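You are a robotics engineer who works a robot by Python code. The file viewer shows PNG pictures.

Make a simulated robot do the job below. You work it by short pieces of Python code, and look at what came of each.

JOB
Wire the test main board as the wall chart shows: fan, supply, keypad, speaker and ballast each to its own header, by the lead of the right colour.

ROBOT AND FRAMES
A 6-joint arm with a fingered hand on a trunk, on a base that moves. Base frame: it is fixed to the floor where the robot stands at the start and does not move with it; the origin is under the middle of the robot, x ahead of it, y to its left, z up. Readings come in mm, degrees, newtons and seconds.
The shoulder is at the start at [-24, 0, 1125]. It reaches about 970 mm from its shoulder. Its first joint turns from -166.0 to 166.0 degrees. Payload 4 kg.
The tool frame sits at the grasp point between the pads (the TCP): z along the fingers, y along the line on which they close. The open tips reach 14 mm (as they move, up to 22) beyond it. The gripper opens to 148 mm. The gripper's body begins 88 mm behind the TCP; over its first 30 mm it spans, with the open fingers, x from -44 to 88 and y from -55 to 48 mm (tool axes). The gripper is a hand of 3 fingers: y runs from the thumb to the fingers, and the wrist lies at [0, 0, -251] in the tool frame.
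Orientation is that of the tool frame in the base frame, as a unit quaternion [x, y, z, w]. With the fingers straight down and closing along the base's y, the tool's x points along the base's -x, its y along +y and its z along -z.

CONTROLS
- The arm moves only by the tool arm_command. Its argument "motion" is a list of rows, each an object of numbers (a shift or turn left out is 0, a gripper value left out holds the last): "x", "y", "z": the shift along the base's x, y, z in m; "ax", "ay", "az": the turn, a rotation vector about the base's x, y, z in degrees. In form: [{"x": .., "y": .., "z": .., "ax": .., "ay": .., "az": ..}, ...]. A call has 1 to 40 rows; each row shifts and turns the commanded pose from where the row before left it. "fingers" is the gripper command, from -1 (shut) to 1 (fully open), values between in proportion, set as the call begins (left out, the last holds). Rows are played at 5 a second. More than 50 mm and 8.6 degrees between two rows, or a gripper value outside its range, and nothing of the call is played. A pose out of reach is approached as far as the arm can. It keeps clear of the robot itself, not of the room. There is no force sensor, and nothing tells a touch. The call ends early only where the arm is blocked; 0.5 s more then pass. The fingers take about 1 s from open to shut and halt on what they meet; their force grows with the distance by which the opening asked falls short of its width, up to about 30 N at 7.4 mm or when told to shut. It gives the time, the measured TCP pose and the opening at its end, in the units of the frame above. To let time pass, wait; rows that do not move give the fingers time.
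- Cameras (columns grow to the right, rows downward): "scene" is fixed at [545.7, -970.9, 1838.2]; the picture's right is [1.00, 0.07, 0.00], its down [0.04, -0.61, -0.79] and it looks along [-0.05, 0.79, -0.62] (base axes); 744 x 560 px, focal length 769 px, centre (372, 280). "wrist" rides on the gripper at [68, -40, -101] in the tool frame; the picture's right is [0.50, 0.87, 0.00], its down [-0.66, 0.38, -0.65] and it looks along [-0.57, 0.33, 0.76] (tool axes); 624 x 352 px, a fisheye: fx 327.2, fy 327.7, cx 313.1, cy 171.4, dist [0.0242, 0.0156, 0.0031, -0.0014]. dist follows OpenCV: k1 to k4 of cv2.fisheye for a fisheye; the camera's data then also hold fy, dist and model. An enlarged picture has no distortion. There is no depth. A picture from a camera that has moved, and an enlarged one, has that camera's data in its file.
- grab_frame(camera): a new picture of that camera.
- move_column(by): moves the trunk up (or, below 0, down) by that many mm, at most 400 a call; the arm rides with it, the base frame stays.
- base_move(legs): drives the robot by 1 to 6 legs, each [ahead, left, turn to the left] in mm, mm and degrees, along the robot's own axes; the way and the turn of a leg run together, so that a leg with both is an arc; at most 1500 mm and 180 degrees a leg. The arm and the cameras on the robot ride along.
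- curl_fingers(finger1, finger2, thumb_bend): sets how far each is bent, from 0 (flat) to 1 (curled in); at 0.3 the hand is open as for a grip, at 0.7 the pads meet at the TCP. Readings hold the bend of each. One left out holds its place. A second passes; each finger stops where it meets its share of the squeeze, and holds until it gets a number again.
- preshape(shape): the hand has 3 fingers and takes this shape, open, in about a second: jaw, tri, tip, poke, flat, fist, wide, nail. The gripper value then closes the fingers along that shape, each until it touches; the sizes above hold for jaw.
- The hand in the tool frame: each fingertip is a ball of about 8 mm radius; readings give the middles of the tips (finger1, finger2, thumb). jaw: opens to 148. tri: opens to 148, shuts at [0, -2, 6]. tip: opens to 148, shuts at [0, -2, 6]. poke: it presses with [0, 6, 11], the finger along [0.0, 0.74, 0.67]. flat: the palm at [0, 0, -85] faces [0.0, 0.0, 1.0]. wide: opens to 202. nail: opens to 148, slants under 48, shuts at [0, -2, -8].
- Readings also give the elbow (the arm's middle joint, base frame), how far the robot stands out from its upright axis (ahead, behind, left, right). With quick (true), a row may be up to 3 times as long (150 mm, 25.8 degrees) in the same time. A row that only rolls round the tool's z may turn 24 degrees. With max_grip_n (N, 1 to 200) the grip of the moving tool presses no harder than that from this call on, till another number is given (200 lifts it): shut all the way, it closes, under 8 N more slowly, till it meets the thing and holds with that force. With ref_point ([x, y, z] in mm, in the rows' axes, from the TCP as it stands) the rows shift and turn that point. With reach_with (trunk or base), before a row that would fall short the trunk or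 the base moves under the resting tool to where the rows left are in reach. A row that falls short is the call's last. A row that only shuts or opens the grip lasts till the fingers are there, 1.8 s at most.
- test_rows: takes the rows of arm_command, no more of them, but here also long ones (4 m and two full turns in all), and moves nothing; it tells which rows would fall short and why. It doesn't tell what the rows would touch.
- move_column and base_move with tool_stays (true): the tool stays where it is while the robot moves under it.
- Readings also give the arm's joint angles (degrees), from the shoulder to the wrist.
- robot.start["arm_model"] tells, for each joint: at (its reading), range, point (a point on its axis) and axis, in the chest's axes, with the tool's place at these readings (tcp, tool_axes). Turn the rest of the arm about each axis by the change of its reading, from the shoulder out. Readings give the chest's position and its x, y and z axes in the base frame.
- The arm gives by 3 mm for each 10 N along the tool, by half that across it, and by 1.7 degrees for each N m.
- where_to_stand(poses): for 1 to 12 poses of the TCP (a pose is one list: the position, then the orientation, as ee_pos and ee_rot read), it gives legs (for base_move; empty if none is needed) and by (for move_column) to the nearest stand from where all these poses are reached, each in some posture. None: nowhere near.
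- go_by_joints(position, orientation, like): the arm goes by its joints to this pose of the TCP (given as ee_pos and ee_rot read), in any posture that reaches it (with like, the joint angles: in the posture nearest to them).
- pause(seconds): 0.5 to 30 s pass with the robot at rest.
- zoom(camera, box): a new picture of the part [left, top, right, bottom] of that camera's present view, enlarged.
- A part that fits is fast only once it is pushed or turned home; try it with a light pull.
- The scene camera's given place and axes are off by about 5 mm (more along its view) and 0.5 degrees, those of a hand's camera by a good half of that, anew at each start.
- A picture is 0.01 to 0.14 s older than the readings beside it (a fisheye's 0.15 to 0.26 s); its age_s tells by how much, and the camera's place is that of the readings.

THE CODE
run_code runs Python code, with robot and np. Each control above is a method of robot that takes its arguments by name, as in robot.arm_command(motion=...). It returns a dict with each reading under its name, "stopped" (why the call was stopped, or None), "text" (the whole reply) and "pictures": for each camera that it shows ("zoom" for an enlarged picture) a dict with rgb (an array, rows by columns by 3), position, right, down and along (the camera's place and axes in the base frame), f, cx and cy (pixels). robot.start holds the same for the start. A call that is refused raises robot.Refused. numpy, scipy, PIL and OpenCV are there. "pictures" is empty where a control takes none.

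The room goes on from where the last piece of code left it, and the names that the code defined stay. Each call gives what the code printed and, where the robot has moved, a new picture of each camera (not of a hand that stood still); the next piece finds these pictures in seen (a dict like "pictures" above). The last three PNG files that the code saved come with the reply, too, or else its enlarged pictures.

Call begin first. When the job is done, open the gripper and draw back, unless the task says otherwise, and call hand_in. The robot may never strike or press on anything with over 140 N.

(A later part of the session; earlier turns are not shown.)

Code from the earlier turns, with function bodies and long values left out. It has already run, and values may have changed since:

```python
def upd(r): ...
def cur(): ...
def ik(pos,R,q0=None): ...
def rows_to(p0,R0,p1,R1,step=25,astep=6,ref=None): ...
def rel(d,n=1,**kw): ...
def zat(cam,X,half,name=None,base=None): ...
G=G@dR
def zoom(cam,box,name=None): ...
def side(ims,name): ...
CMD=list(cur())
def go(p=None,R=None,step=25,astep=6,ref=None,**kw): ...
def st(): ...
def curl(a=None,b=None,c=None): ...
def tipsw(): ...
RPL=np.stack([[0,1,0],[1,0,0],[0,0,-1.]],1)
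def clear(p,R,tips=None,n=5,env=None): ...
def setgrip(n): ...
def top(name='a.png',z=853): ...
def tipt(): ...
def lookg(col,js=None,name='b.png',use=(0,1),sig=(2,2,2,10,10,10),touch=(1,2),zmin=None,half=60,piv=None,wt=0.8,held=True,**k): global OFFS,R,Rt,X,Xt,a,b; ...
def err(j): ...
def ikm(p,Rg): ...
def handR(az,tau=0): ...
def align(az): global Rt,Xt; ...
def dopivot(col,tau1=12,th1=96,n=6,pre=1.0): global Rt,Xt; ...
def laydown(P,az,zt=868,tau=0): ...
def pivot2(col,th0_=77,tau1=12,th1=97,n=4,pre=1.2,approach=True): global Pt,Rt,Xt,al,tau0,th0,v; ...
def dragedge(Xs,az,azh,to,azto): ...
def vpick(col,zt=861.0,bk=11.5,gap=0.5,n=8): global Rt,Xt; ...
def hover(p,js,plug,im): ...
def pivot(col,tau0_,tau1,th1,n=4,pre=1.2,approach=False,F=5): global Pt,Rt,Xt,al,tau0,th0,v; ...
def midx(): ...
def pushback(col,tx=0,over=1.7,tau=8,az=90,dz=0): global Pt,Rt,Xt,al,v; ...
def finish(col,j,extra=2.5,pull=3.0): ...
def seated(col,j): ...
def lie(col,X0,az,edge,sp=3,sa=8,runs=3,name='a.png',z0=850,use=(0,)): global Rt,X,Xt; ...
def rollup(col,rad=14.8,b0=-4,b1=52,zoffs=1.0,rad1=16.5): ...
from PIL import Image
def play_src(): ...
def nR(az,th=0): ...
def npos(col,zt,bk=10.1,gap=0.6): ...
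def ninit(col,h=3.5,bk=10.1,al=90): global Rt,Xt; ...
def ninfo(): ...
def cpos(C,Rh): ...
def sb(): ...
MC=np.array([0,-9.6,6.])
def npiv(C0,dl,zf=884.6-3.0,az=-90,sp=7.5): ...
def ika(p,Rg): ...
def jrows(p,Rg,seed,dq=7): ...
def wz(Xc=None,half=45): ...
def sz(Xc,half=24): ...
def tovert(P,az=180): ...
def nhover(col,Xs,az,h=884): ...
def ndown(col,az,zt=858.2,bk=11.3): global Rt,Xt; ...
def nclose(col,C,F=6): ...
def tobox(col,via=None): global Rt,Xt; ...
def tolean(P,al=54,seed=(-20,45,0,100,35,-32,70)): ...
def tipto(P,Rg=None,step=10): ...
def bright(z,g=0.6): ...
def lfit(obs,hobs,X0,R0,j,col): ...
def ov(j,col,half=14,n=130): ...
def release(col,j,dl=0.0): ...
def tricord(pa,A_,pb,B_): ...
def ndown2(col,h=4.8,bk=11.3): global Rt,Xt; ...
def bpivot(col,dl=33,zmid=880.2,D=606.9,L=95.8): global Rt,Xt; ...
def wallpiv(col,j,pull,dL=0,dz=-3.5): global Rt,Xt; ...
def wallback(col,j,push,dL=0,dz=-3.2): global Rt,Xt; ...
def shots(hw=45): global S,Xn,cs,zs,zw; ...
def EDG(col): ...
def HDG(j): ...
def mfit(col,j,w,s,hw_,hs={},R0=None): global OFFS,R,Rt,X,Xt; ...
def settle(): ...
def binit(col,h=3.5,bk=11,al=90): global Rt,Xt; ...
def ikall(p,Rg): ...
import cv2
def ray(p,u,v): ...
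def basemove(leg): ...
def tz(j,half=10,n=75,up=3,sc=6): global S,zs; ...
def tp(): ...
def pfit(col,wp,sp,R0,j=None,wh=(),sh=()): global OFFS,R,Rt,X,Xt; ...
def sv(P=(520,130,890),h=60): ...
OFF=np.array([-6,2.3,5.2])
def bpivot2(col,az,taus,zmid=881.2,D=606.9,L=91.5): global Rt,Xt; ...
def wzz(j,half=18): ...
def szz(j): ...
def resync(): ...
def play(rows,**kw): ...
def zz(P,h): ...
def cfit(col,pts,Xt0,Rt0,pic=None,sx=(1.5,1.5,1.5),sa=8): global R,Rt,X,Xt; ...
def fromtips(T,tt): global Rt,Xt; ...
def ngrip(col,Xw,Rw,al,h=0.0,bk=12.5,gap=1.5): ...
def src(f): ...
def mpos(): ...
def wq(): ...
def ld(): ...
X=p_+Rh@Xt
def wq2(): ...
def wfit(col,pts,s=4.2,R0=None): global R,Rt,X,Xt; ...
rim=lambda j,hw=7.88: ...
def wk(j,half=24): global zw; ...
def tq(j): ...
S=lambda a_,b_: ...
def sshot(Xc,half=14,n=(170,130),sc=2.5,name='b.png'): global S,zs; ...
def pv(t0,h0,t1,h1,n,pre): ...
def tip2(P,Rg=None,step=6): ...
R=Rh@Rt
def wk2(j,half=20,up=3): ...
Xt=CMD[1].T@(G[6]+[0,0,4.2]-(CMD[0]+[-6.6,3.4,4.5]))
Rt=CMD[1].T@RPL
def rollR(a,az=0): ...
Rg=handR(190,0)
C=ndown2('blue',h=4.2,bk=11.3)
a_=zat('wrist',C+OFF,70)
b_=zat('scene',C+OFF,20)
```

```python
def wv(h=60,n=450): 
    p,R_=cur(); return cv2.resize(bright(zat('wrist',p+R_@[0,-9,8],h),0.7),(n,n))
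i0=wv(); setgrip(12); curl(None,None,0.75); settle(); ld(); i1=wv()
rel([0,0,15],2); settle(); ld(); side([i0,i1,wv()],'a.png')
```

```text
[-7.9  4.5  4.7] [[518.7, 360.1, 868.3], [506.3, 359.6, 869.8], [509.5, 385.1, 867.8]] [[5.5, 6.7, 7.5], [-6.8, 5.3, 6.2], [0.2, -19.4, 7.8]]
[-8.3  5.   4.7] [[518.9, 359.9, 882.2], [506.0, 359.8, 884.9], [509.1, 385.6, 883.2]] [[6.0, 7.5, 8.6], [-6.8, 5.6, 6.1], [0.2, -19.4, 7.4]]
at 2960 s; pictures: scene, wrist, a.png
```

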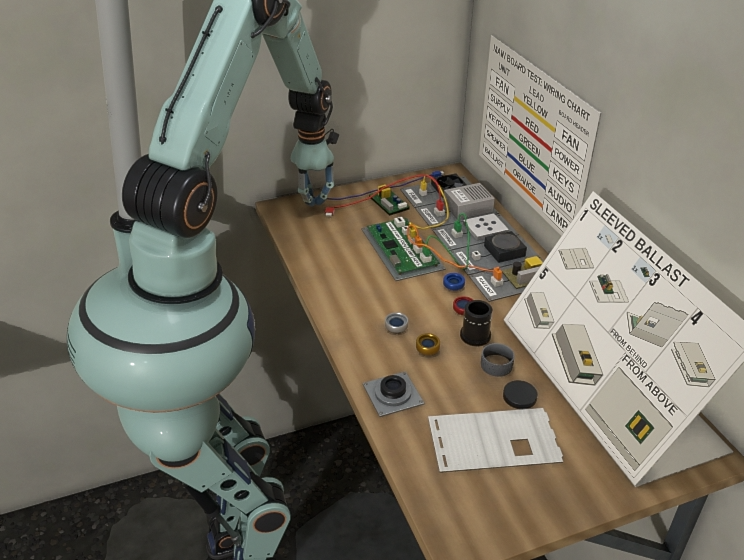

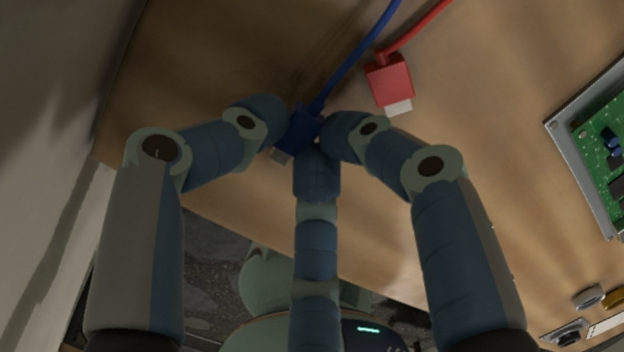

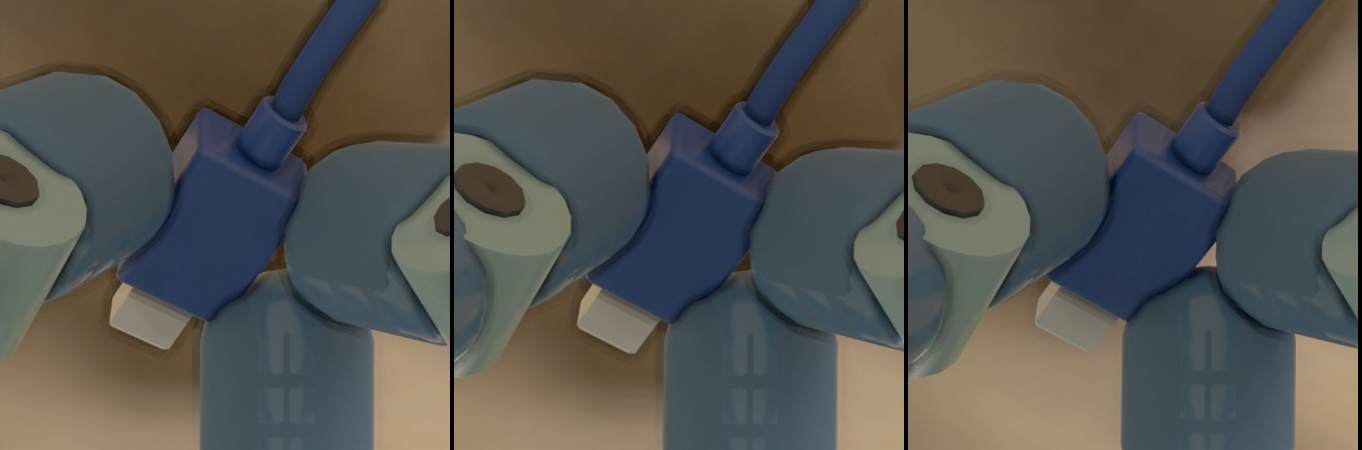

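```python
upd(robot.pause(seconds=4)); ld(); i0=wv()
upd(robot.pause(seconds=4)); ld(); side([i0,wv()],'a.png')
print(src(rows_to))
for P in ([505,372,1000],[505,372,1120],[505,372,1220],[500,200,1220],[500,20,1220]):
    print(P,ikm(np.array(P,float),handR(182,0)))
```

```text
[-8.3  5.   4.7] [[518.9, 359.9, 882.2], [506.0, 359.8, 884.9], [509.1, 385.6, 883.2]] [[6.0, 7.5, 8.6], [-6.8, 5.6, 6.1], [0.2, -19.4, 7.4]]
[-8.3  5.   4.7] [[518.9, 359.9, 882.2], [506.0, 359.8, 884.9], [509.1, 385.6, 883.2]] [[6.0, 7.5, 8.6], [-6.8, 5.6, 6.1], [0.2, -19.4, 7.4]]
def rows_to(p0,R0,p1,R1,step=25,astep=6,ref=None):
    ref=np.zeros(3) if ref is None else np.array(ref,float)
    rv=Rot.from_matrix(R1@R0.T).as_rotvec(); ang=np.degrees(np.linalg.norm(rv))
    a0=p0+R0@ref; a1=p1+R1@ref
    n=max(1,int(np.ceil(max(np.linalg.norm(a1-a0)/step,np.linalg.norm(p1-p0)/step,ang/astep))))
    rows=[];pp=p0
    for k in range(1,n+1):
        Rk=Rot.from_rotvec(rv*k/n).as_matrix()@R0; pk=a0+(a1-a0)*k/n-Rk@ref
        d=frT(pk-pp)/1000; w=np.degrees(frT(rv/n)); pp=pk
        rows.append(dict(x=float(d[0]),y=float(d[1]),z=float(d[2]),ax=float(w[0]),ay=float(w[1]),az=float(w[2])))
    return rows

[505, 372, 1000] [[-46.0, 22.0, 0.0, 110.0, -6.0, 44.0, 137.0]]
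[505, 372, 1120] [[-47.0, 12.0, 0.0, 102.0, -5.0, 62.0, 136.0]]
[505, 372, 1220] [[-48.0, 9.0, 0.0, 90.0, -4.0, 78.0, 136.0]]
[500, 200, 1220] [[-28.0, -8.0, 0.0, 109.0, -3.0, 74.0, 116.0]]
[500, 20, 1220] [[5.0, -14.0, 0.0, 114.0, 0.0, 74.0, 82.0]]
at 2968 s; pictures: scene, wrist, a.png
```

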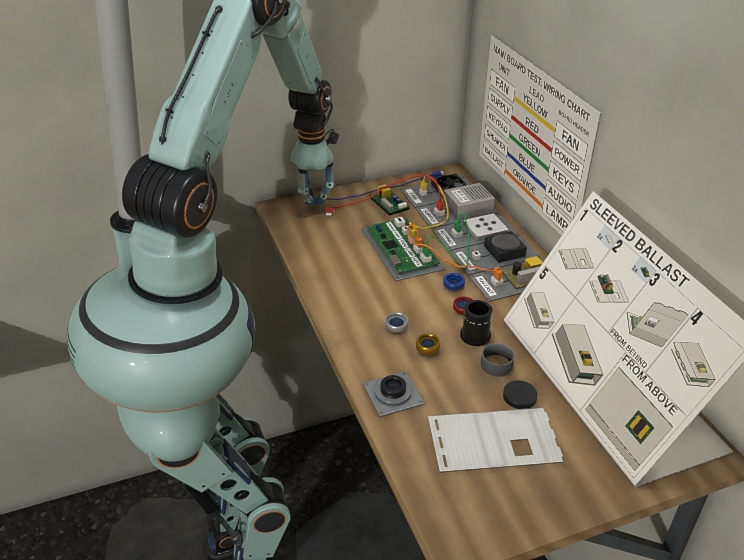

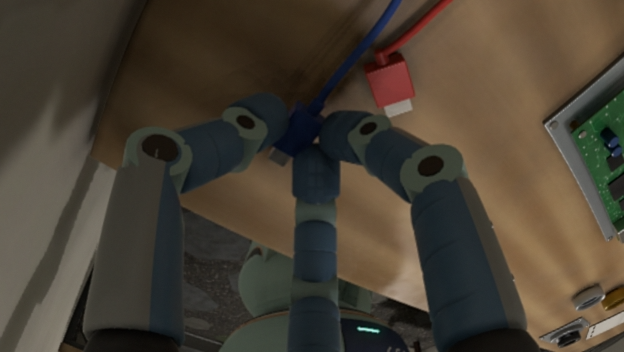

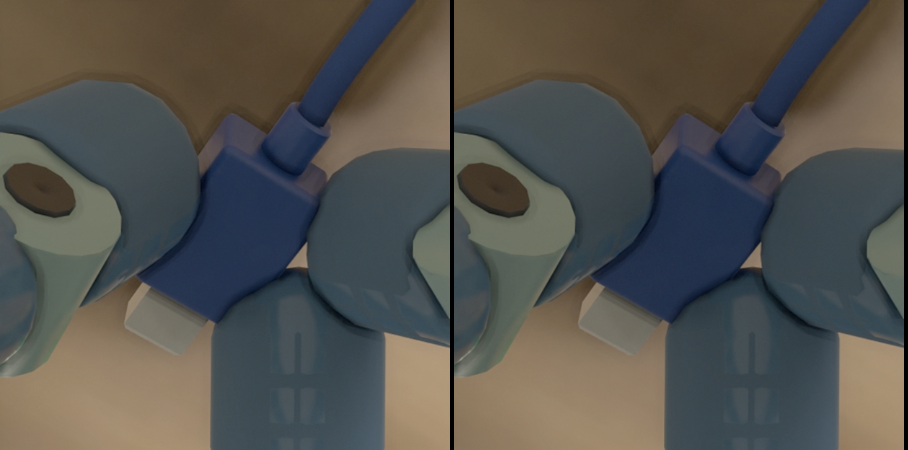

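```python
ims=[]
for z_ in (980,1060):
    go([505,368,z_],handR(182,0),step=10,astep=2); settle(); ld()
    ims.append(zoom('scene',[260,60,500,240])['rgb'])
side(ims,'a.png')
```

```text
[-8.9  4.7  4.3] [[502.4, 365.4, 975.8], [489.6, 366.7, 978.2], [495.4, 392.0, 976.7]] [[6.0, 7.5, 8.6], [-6.8, 5.6, 6.1], [0.2, -19.4, 7.4]]
[-7.6  4.3  5.1] [[503.8, 365.0, 1056.6], [490.9, 366.3, 1059.0], [496.7, 391.6, 1057.5]] [[6.0, 7.5, 8.6], [-6.8, 5.6, 6.1], [0.2, -19.4, 7.4]]
at 2973 s; pictures: scene, wrist, a.png
```

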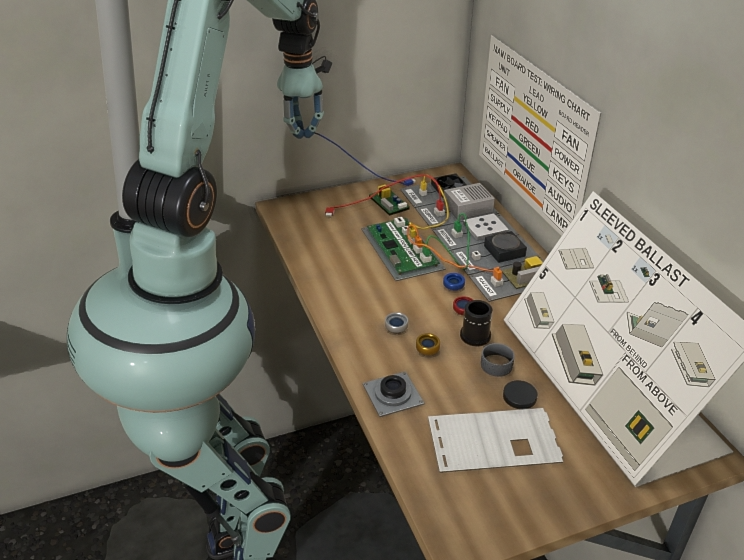

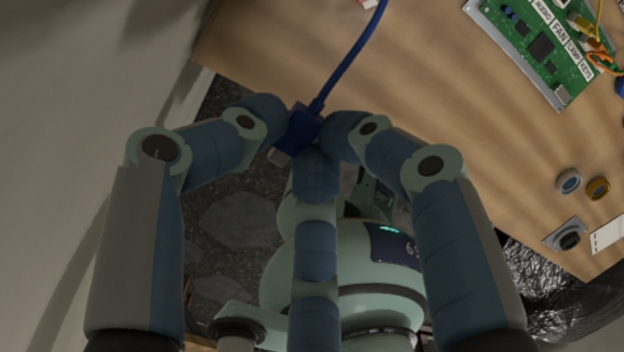

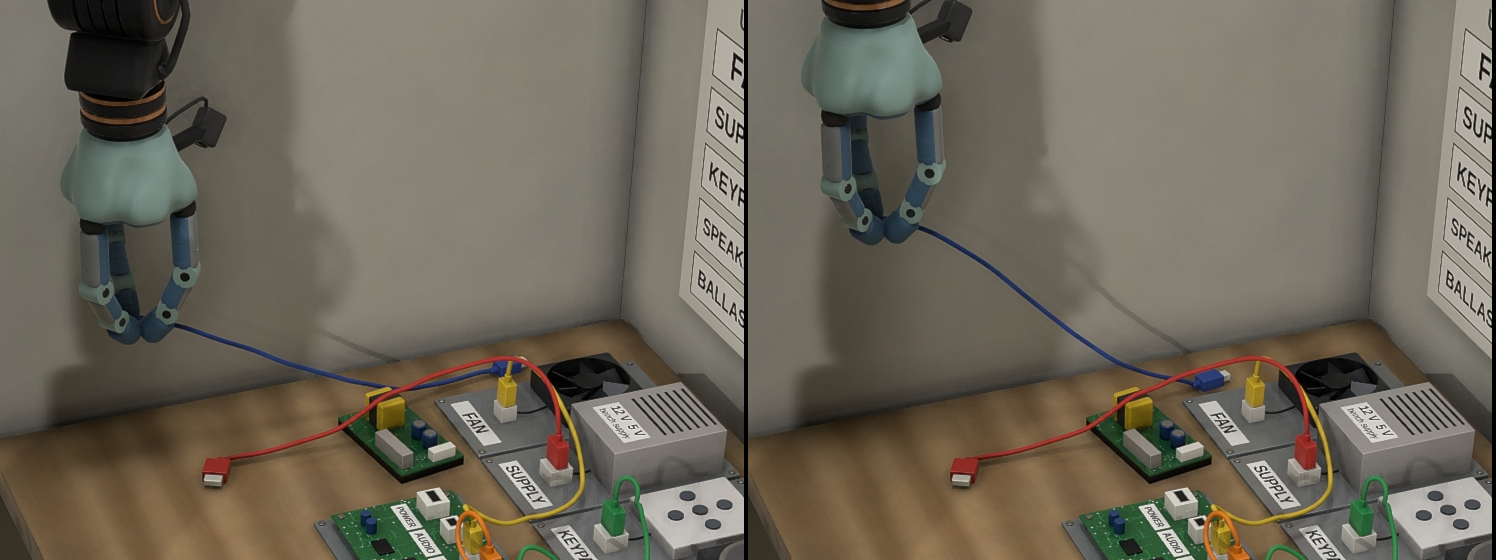

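```python
ims=[]
for z_ in (1115,1160):
    go([505,372,z_],handR(180,0),step=6,astep=2); settle(); ld()
    ims.append(zoom('scene',[260,60,500,240])['rgb'])
side(ims,'a.png')
```

```text
[-9.4  4.2  3.6] [[501.7, 368.7, 1110.1], [488.9, 370.5, 1112.5], [495.7, 395.5, 1111.1]] [[6.0, 7.5, 8.6], [-6.8, 5.6, 6.1], [0.2, -19.4, 7.4]]
[-7.7  4.3  6.2] [[503.4, 368.8, 1157.7], [490.6, 370.6, 1160.1], [497.4, 395.6, 1158.7]] [[6.0, 7.5, 8.6], [-6.8, 5.6, 6.1], [0.2, -19.4, 7.4]]
at 2979 s; pictures: scene, wrist, a.png
```

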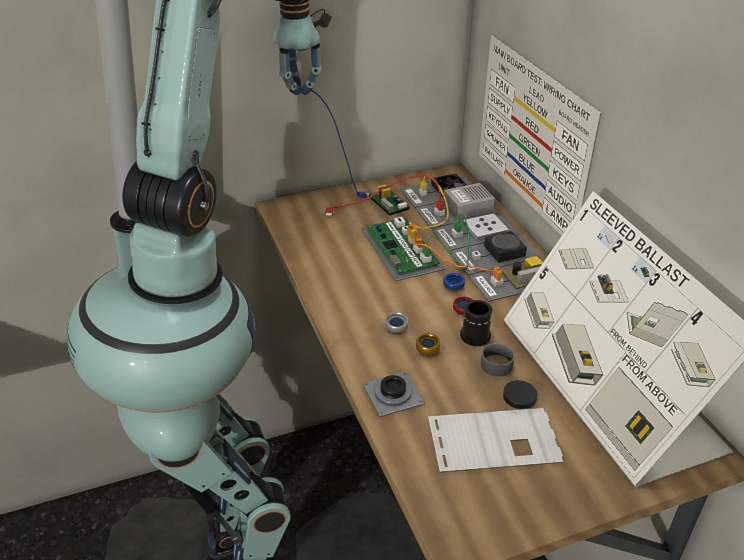

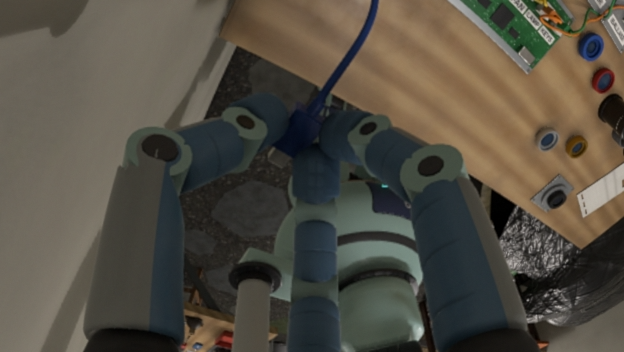

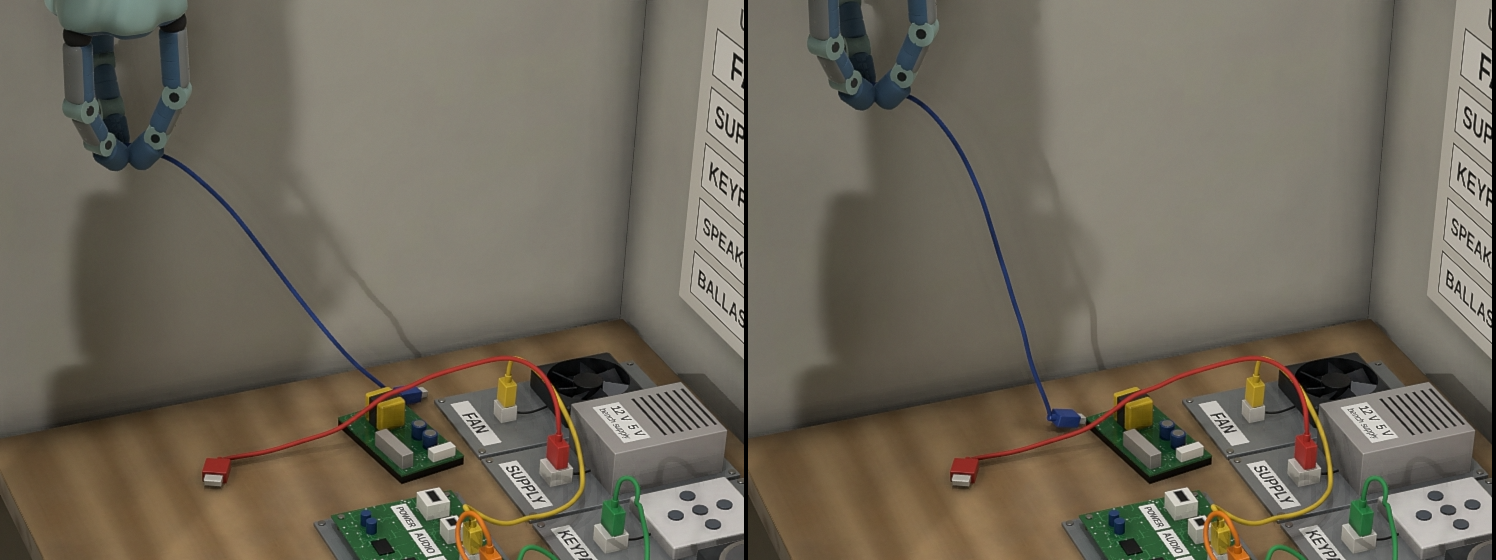

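```python
go([500,372,1235],handR(180,0),step=5); settle(); ld(); i0=zoom('scene',[200,20,500,260])['rgb']
go([490,270,1235],handR(180,0),step=8)
go([500,258,1235],handR(225,0),step=8,astep=4)
go([500,250,1235],handR(270,0),step=8,astep=4); upd(robot.pause(seconds=1.5)); ld()
side([i0,zoom('scene',[200,20,500,260])['rgb']],'a.png')
```

```text
[-8.5  4.6  5.4] [[497.6, 369.1, 1231.9], [484.8, 370.9, 1234.3], [491.6, 395.9, 1232.9]] [[6.0, 7.5, 8.6], [-6.8, 5.6, 6.1], [0.2, -19.4, 7.4]]
[-8.3  5.   5.2] [[499.2, 261.1, 1231.7], [497.5, 248.3, 1234.1], [472.4, 254.9, 1232.7]] [[6.0, 7.5, 8.6], [-6.8, 5.6, 6.1], [0.2, -19.4, 7.4]]
at 2994 s; pictures: scene, wrist, a.png
```

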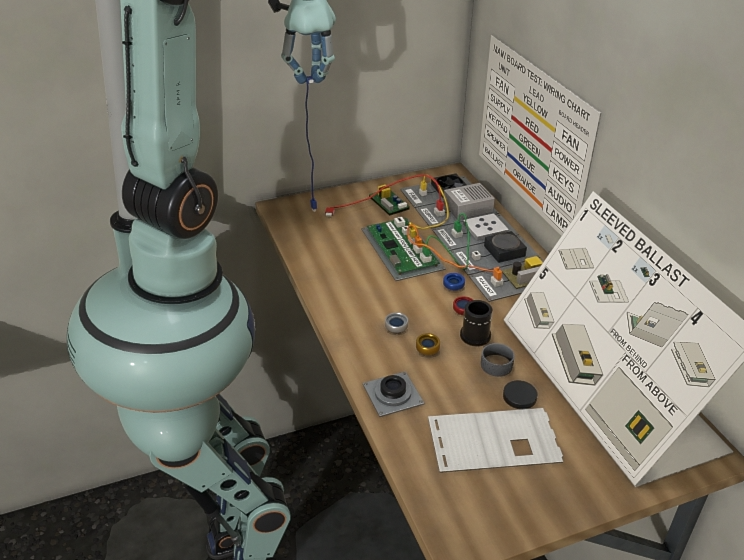

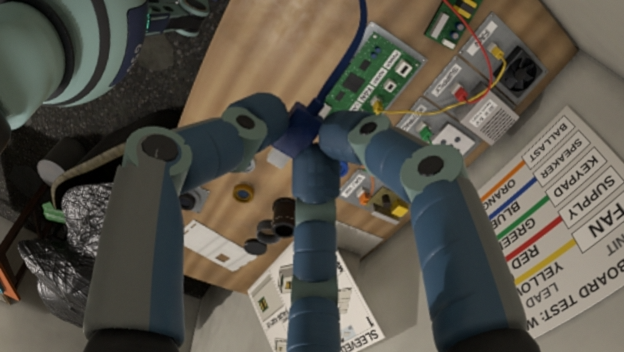

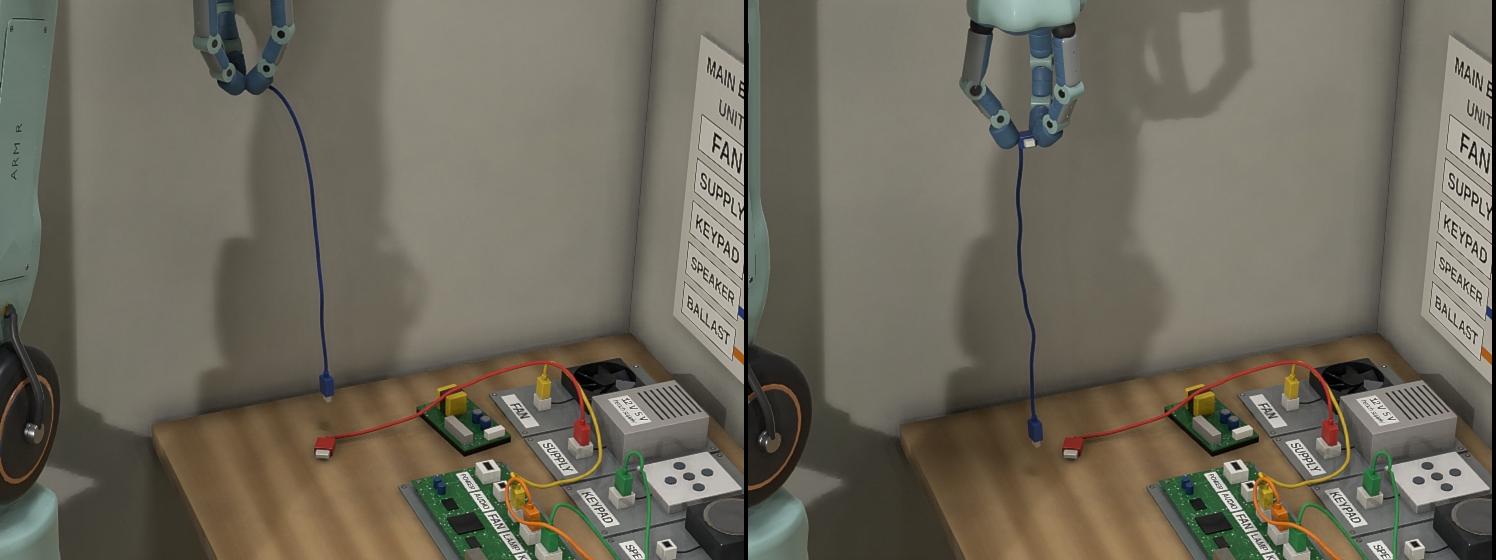

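```python
Rg=handR(-90,0)
go([497,262,1200],Rg,step=6); go([500,235,1178],Rg,step=6); go([520,170,1120],Rg,step=10); go([560,115,1030],Rg,step=10)
go([608,95.5,930],Rg,ref=[0,-8,10],step=10); settle(); ld()
top('a.png'); Image.fromarray(wv()).save('b.png')
```

```text
[-7.4  3.4  4.6] [[616.1, 105.1, 936.1], [614.4, 92.2, 938.5], [589.3, 98.9, 937.1]] [[6.0, 7.5, 8.6], [-6.8, 5.6, 6.1], [0.2, -19.4, 7.4]]
at 3007 s; pictures: scene, wrist, a.png, b.png
```

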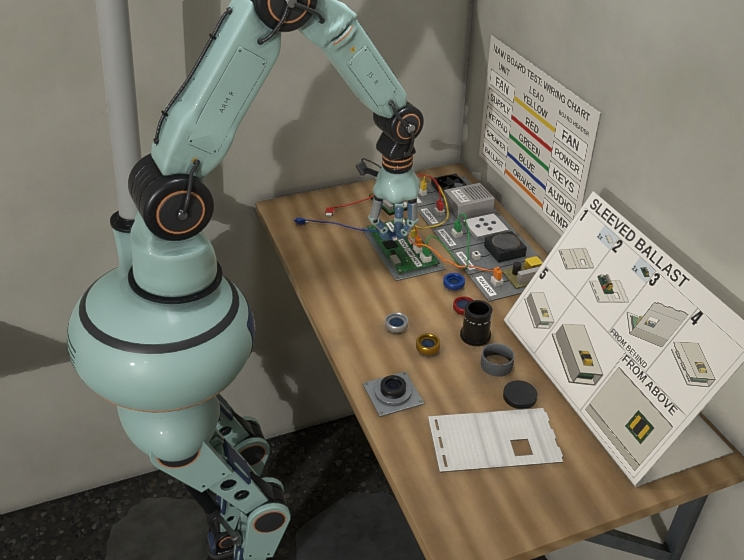

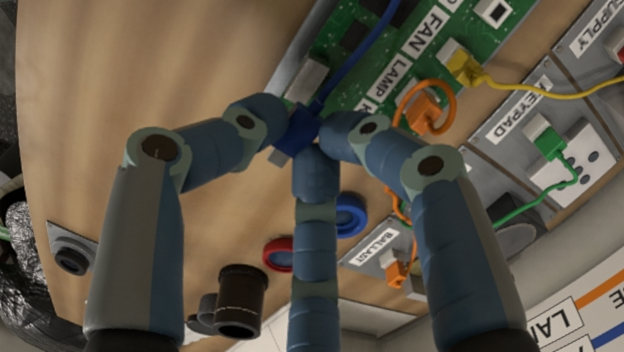

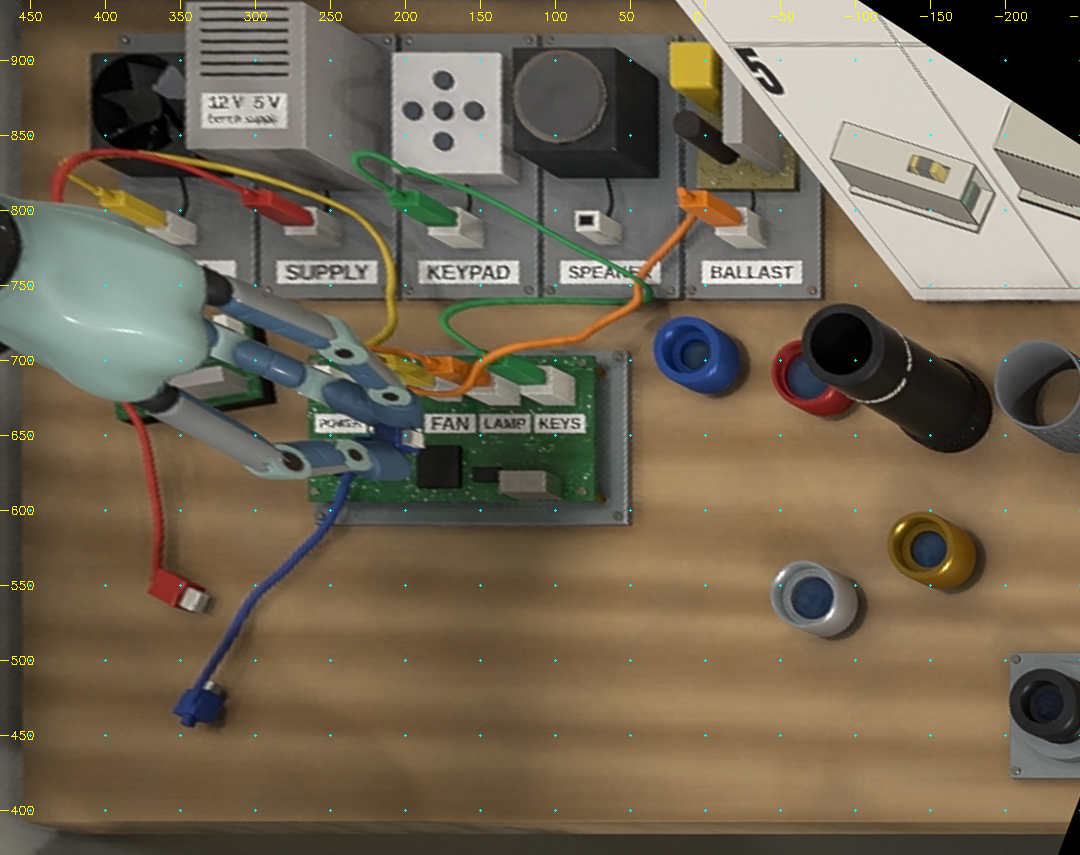

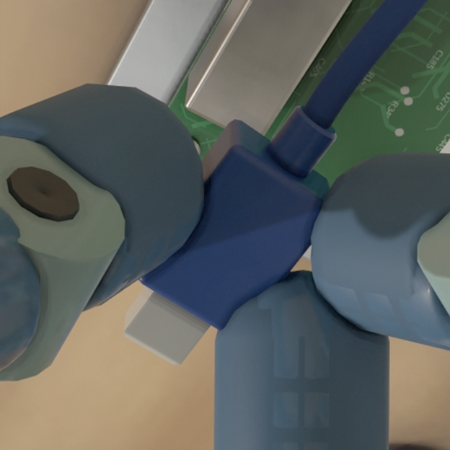

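```python
ninit('blue',h=5.5,bk=11.3); Xt=Xt+np.array([0,2,1.0])
Cc=Xt-10.1*Rt[:,2]; go([611,93,905],handR(-90,0),ref=Cc,step=10); go([613,93,886],handR(-90,0),ref=Cc,step=6); settle()
lookg('blue',sig=(1.2,1.5,2,4,4,4),runs=2); ninfo(); st(); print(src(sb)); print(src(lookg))
```

```text
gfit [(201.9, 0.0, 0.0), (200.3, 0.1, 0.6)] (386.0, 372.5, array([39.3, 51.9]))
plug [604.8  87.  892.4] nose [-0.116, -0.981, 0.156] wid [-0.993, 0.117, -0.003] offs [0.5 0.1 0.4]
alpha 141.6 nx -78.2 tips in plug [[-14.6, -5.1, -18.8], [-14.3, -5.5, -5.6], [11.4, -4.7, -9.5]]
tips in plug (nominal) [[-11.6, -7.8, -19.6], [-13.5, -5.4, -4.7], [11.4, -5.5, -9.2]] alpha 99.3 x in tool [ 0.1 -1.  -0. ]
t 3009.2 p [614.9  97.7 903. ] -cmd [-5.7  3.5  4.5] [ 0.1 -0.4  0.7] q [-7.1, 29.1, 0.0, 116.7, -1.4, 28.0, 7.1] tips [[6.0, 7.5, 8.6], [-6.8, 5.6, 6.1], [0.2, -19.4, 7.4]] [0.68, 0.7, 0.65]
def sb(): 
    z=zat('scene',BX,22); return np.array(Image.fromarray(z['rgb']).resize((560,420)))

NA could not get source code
at 3009 s; pictures: scene, wrist, b.png
```

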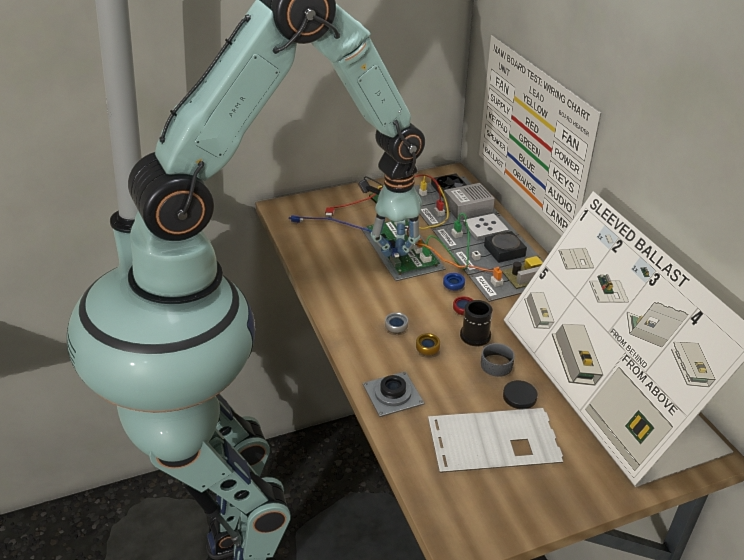

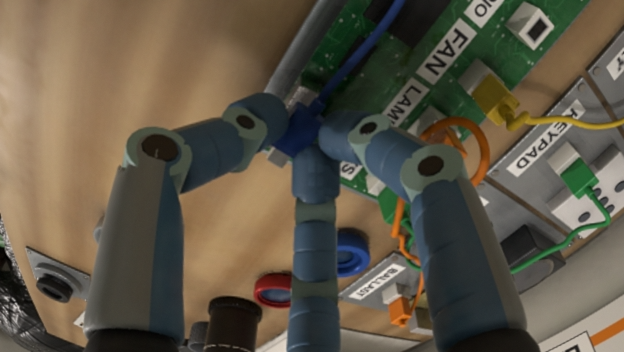

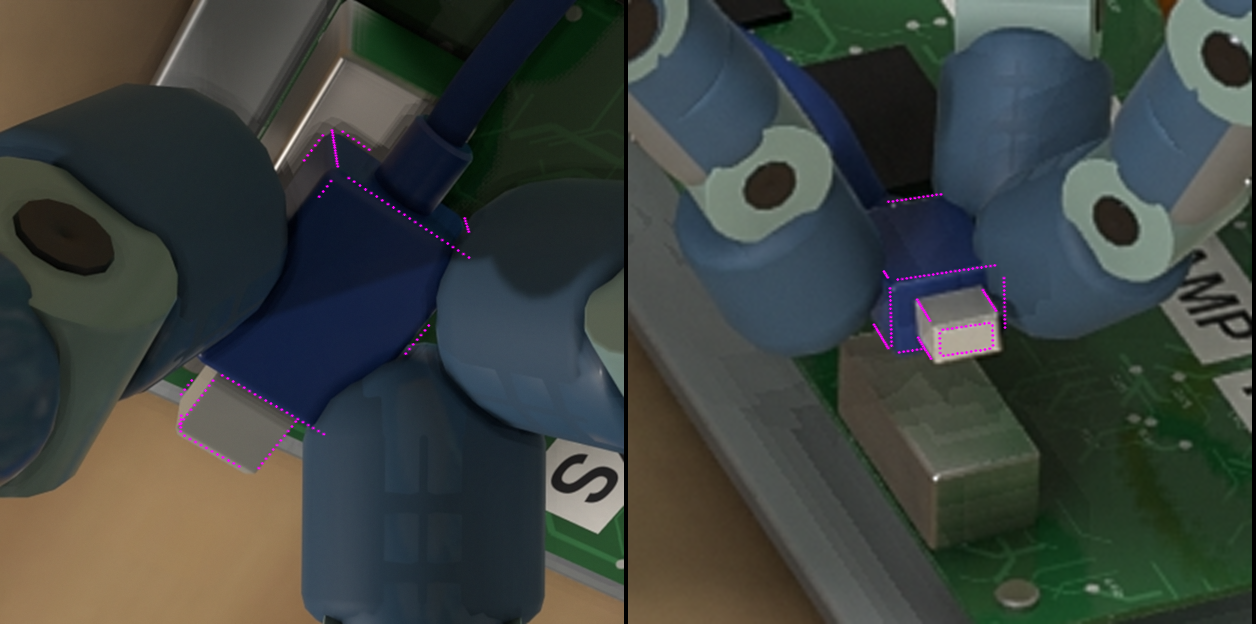

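```python
col='blue'; dl=32; zmid=881.2
Cc=X-10.1*R[:,2]; mc=np.array([0,-2.5-7.1+2,6.]); zt=tipsw()[1:,2].mean(); dz=zt-(CMD[0]+CMD[1]@mc)[2]; print(Cc,zt,dz,tipsw())
rel([606.9-Cc[0],95.8-Cc[1],-4],2); C0=CMD[0]+CMD[1]@mc
zf=zmid-dz+7.5*np.sin(np.radians(dl)); ims=[]
for d_ in (0,dl/2,dl):
    go([C0[0],C0[1],zf-7.5*np.sin(np.radians(d_))],handR(-90,-d_),ref=mc,step=3,astep=5)
    if d_==0: setgrip(6)
    settle(); ld(); ims+=[sb()]
side(ims,'a.png'); ninit(col,h=0.3,al=90-dl,bk=11); lookg(col,sig=(1.5,1.5,2,5,4,4),runs=2); ninfo(); st()
```

```text
[606.   96.9 890.8] 896.2028051073376 3.7028051073375536 [[622.4 103.8 894.5]
 [620.6  91.  896.9]
 [595.5  97.6 895.5]]
[-7.2  4.1  4.6] [[622.0, 103.6, 884.6], [619.6, 89.3, 885.5], [595.0, 97.1, 884.6]] [[6.3, 7.7, 7.6], [-8.0, 5.1, 6.6], [0.2, -19.4, 7.4]]
[-6.1  5.3  5.7] [[624.5, 102.6, 882.6], [619.1, 91.0, 885.7], [596.9, 97.9, 884.1]] [[4.6, 9.1, 7.3], [-7.4, 3.5, 7.5], [0.0, -18.6, 7.0]]
[-5.   5.   3.9] [[625.6, 101.4, 877.9], [620.2, 91.0, 884.1], [598.0, 97.3, 880.6]] [[4.6, 9.1, 7.3], [-7.4, 3.5, 7.5], [0.0, -18.6, 7.0]]
gfit [(192.4, 0.0, 0.0), (191.3, 0.1, 0.3)] (333.3, 318.8, array([39.9, 58. ]))
plug [606.7  86.1 880.2] nose [-0.137, -0.99, -0.013] wid [-0.989, 0.138, -0.053] offs [0.3 0.  0.2]
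alpha 15.7 nx -56.3 tips in plug [[-16.2, 2.4, -17.6], [-12.6, -4.1, -6.6], [10.4, -1.8, -9.7]]
tips in plug (nominal) [[-11.4, 2.7, -20.1], [-13.7, -5.4, -7.5], [10.5, -2.2, -10.0]] alpha 57.3 x in tool [ 0.2 -1.  -0. ]
t 3015.5 p [616.5 101.2 886.5] -cmd [-5.   5.   3.9] [ 0.1 -0.   0.8] q [-23.2, 39.5, 0.0, 108.5, -43.7, 49.3, 57.8] tips [[4.6, 9.1, 7.3], [-7.4, 3.5, 7.5], [0.0, -18.6, 7.0]] [0.69, 0.69, 0.66]
at 3016 s; pictures: scene, wrist, a.png, b.png
```

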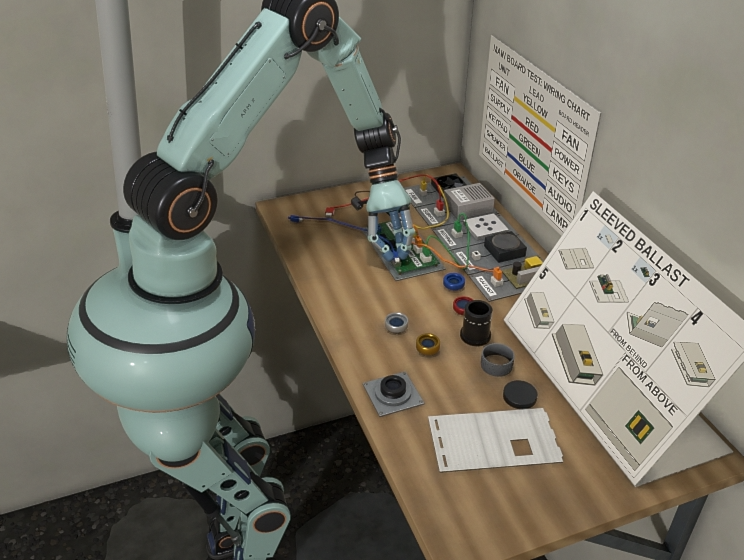

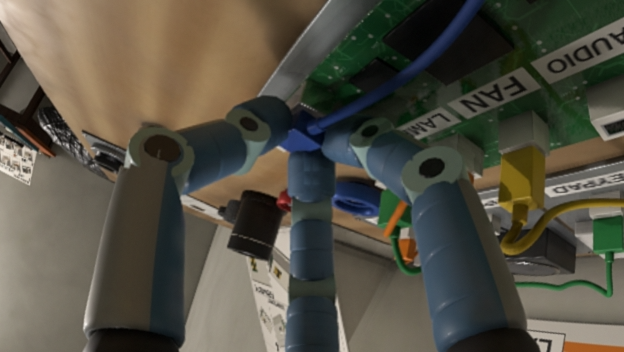

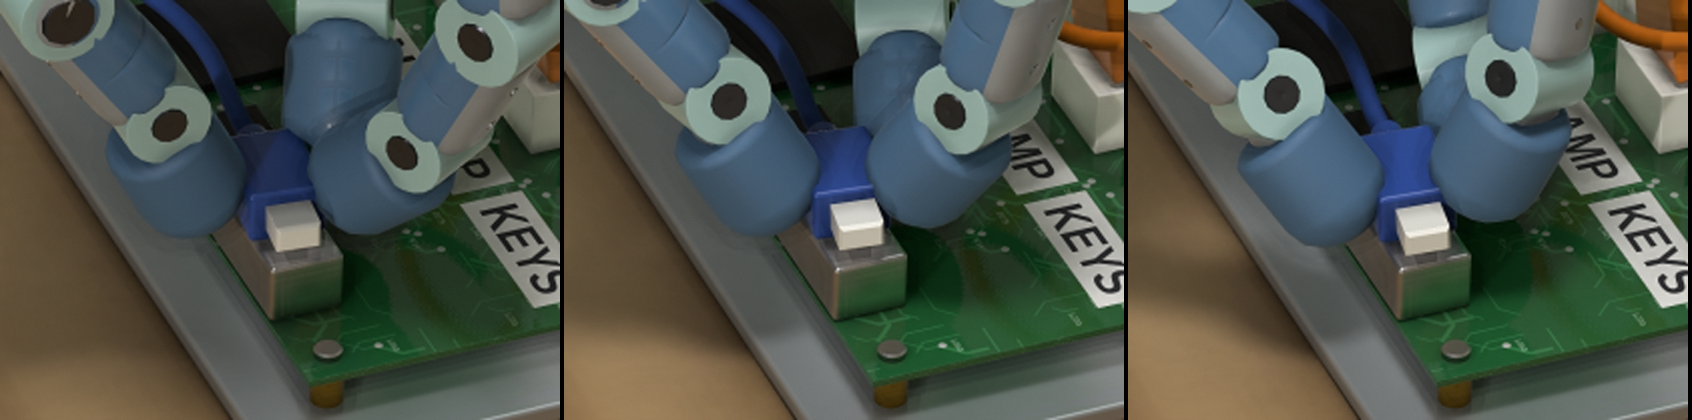

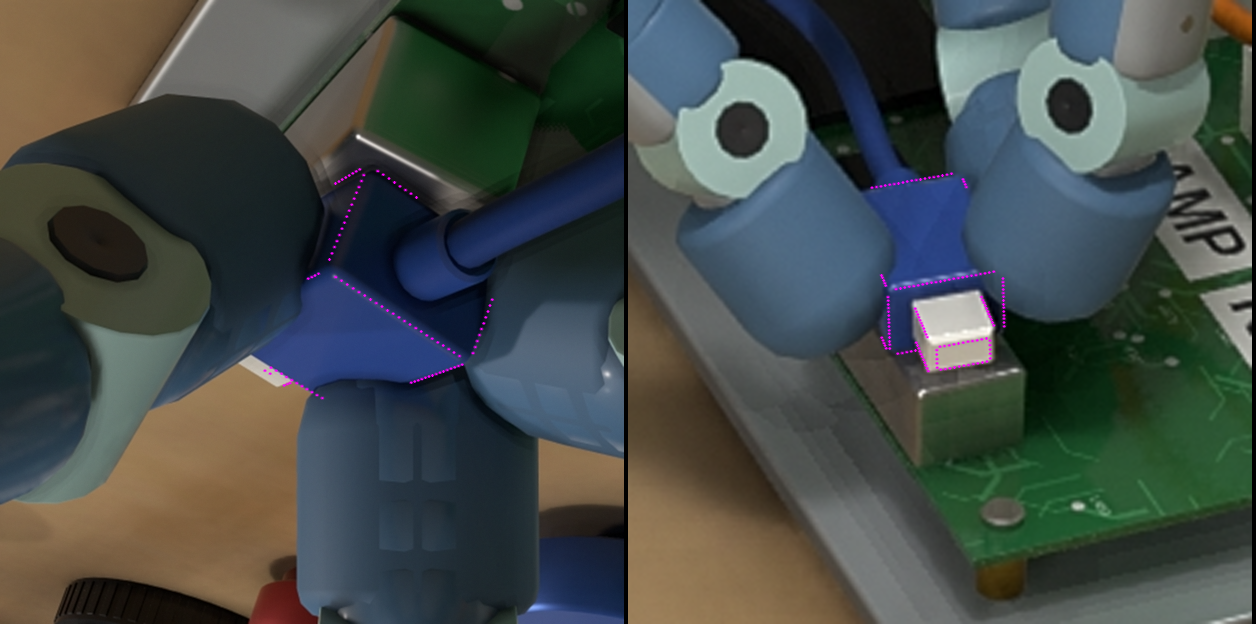

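```python
setgrip(14); curl(None,None,0.75); settle(); ld(); i0=sb()
rel([0,0,6],3); rel([0,0,8],2); settle(); ld()
lookg(col,sig=(1.2,1.2,1.5,4,4,4),runs=2); ninfo(); side([i0,sb()],'a.png')
```

```text
[-5.  5.  4.] [[627.7, 101.2, 877.6], [622.8, 89.3, 884.1], [601.6, 97.4, 880.4]] [[4.6, 11.1, 7.8], [-8.9, 6.1, 8.5], [0.1, -15.0, 7.2]]
[-6.3  4.5  5.1] [[626.3, 100.6, 892.6], [621.5, 88.8, 899.2], [600.3, 96.8, 895.5]] [[4.6, 11.1, 7.8], [-8.9, 6.1, 8.5], [0.1, -15.0, 7.2]]
gfit [(171.5, 0.0, 0.0), (170.3, 0.1, 0.5)] (299.1, 282.2, array([32.2, 55.6]))
plug [608.3  85.3 894.3] nose [-0.161, -0.987, -0.008] wid [-0.986, 0.161, -0.044] offs [ 0.2 -0.   0.1]
alpha 18.2 nx -56.2 tips in plug [[-15.2, 2.2, -18.0], [-12.7, -4.5, -5.6], [9.7, -1.8, -10.1]]
tips in plug (nominal) [[-8.3, 2.0, -20.3], [-10.9, -6.0, -7.7], [9.7, -2.5, -10.3]] alpha 57.6 x in tool [ 0.2 -1.  -0.1]
at 3019 s; pictures: scene, wrist, b.png, a.png
```

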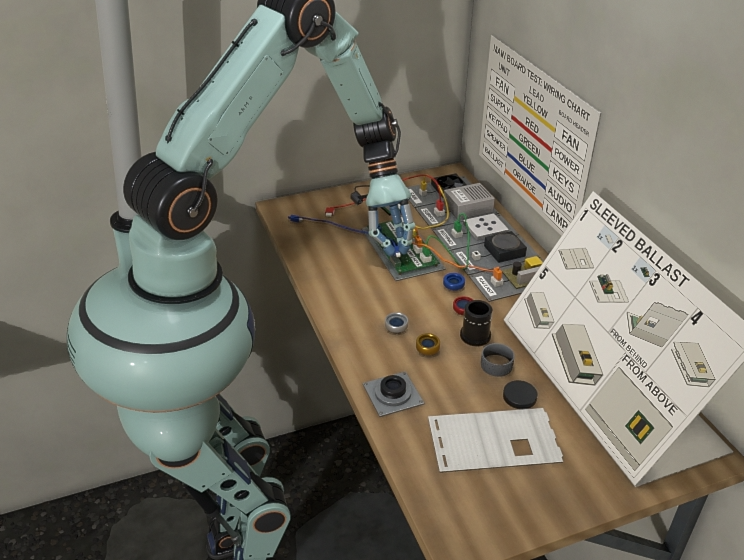

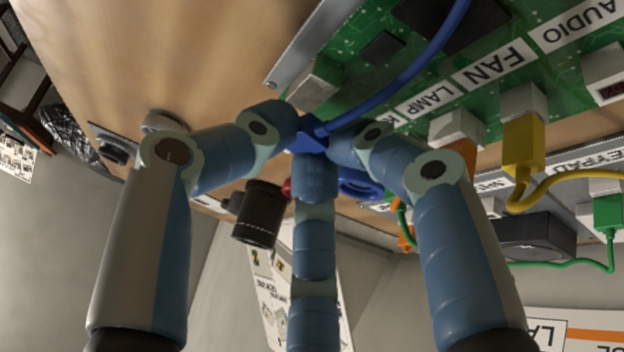

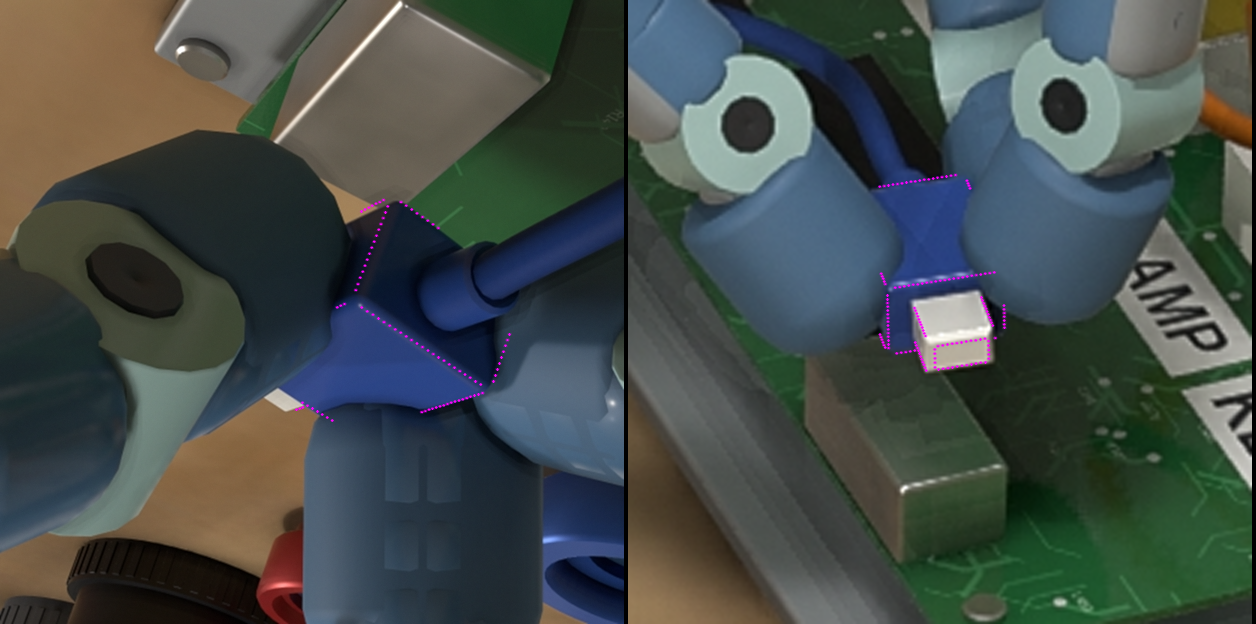

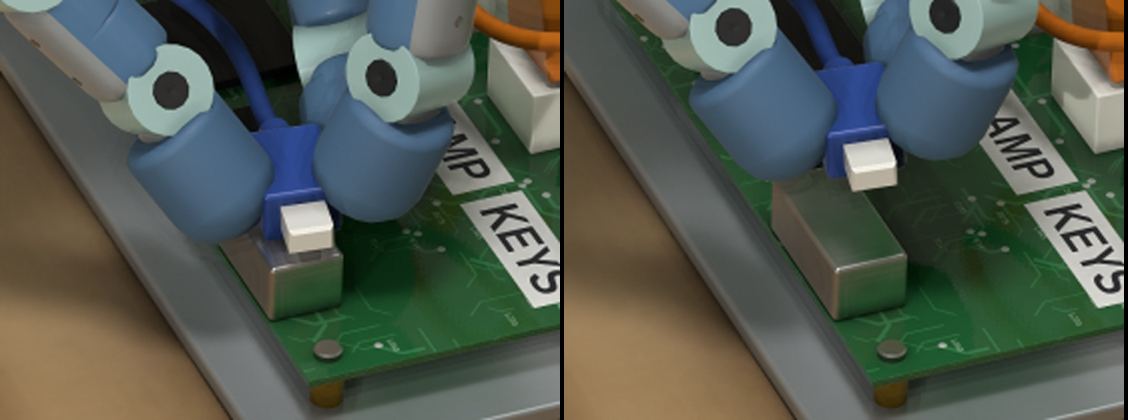

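```python
j=1; Rg=RPL@Rt.T; print(RPL, Rg)
for dep in (-8,0,4,8):
    p=G[j]+[0,0,-dep]-Rg@tipt(); print(dep,clear(p,Rg,n=7))
print(ikm(G[j]+[0,0,10]-Rg@tipt(),Rg))
for sd in ((12,35,0,118,-15,-40,94),(-12,35,0,110,15,-35,84)): print(ik(G[j]+[0,0,10]-Rg@tipt(),Rg,np.array(sd,float)))
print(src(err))
```

```text
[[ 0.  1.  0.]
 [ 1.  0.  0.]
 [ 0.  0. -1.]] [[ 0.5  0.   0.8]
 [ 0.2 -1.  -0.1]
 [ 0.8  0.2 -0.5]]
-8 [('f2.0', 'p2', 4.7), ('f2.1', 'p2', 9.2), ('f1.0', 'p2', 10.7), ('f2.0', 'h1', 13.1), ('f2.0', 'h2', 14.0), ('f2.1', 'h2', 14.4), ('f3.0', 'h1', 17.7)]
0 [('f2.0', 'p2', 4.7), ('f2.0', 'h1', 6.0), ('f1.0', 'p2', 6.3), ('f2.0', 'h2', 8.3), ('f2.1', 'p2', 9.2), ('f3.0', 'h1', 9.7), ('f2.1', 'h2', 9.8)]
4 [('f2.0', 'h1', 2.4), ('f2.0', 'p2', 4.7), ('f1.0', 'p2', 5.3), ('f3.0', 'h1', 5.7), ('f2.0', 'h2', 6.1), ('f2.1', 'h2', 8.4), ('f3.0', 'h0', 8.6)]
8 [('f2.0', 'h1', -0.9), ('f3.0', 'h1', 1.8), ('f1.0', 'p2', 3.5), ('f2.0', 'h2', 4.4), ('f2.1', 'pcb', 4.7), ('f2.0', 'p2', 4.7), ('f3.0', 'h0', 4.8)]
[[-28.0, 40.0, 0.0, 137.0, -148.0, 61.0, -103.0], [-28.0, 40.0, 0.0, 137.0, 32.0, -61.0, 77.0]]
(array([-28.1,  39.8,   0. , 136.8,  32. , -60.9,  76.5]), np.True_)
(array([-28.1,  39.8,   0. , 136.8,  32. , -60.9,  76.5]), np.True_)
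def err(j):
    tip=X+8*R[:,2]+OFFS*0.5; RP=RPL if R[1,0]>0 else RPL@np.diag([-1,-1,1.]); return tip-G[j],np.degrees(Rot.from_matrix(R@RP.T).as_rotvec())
at 3019 s; pictures: none, as the robot has not moved
```

```python
rel([-5,0,35],3)
go([600,140,975],handR(-90,0),ref=MC,step=15,astep=6)
go([605,180,990],handR(-135,0),ref=MC,step=15,astep=7); go([610,195,990],handR(180,0),ref=MC,step=15,astep=7); st()
tolean([650,200,975],55,seed=(-28,40,0,125,32,-50,77)); st()
tipto(G[1]+[-3,0,45],Rg,step=8); settle(); st()
side([wv(),zz(G[1]+[0,0,40],50)],'a.png')
```

```text
t 3026.1 p [ 602.7  190.5 1001.3] -cmd [-7.3  5.1  5.3] [-0.4 -0.   0.4] q [-19.6, 19.2, 0.0, 112.1, -3.2, 43.4, 110.7] tips [[4.6, 11.1, 7.8], [-8.9, 6.1, 8.5], [0.1, -15.0, 7.2]] [0.68, 0.68, 0.67]
[-18.  20.   0. 111.  -3.  43. 110.] [-28.  25.   0. 142.  32. -49.  82.] 17 path [[614.0, 199.0, 986.0], [625.0, 230.0, 965.0], [635.0, 247.0, 953.0], [644.0, 247.0, 950.0], [649.0, 231.0, 956.0], [647.0, 202.0, 971.0]]
OFF TRACK [ -9.   60.  -26.4] t: 3028.5
ee_pos: [464.3, 495.3, 957.2]
ee_rot: [0.948, 0.23, 0.173, -0.139]
gripper_width: 11.4
shape: fingers
bend: [0.68, 0.68, 0.67]
fingertips: [[4.6, 11.1, 7.8], [-8.5, 5.3, 7.1], [0.1, -15.0, 7
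None
t 3028.5 p [630.1 252.7 957.2] -cmd [-6.   2.3  5.2] [-0.3  0.   0.6] q [-24.0, 21.2, 0.0, 126.0, -8.9, 2.1, 119.3] tips [[4.6, 11.1, 7.8], [-8.5, 5.3, 7.1], [0.1, -15.0, 7.2]] [0.68, 0.68, 0.67]
OFF TRACK [-32.1  66.1  10.4] t: 3028.8
ee_pos: [464.3, 495.2, 957.2]
ee_rot: [0.948, 0.23, 0.173, -0.139]
gripper_width: 11.4
shape: fingers
bend: [0.68, 0.68, 0.67]
fingertips: [[4.6, 11.1, 7.8], [-8.5, 5.3, 7.1], [0.1, -15.0, 7
Traceback (most recent call last):
  File "code749", line 5, in <module>
    tipto(G[1]+[-3,0,45],Rg,step=8); settle(); st()
    ~~~~~^^^^^^^^^^^^^^^^^^^^^^^^^^
  File "code327", line 2, in tipto
    go(np.array(P,float)-OFF,CMD[1] if Rg is None else Rg,ref=tipt(),step=step,astep=4)
    ~~^^^^^^^^^^^^^^^^^^^^^^^^^^^^^^^^^^^^^^^^^^^^^^^^^^^^^^^^^^^^^^^^^^^^^^^^^^^^^^^^^
  File "code18", line 18, in go
    if ST['stop']: raise RuntimeError('stopped: '+str(r['stopped']))
                   ^^^^^^^^^^^^^^^^^^^^^^^^^^^^^^^^^^^^^^^^^^^^^^^^^
RuntimeError: stopped: None
at 3029 s; pictures: scene, wrist
```

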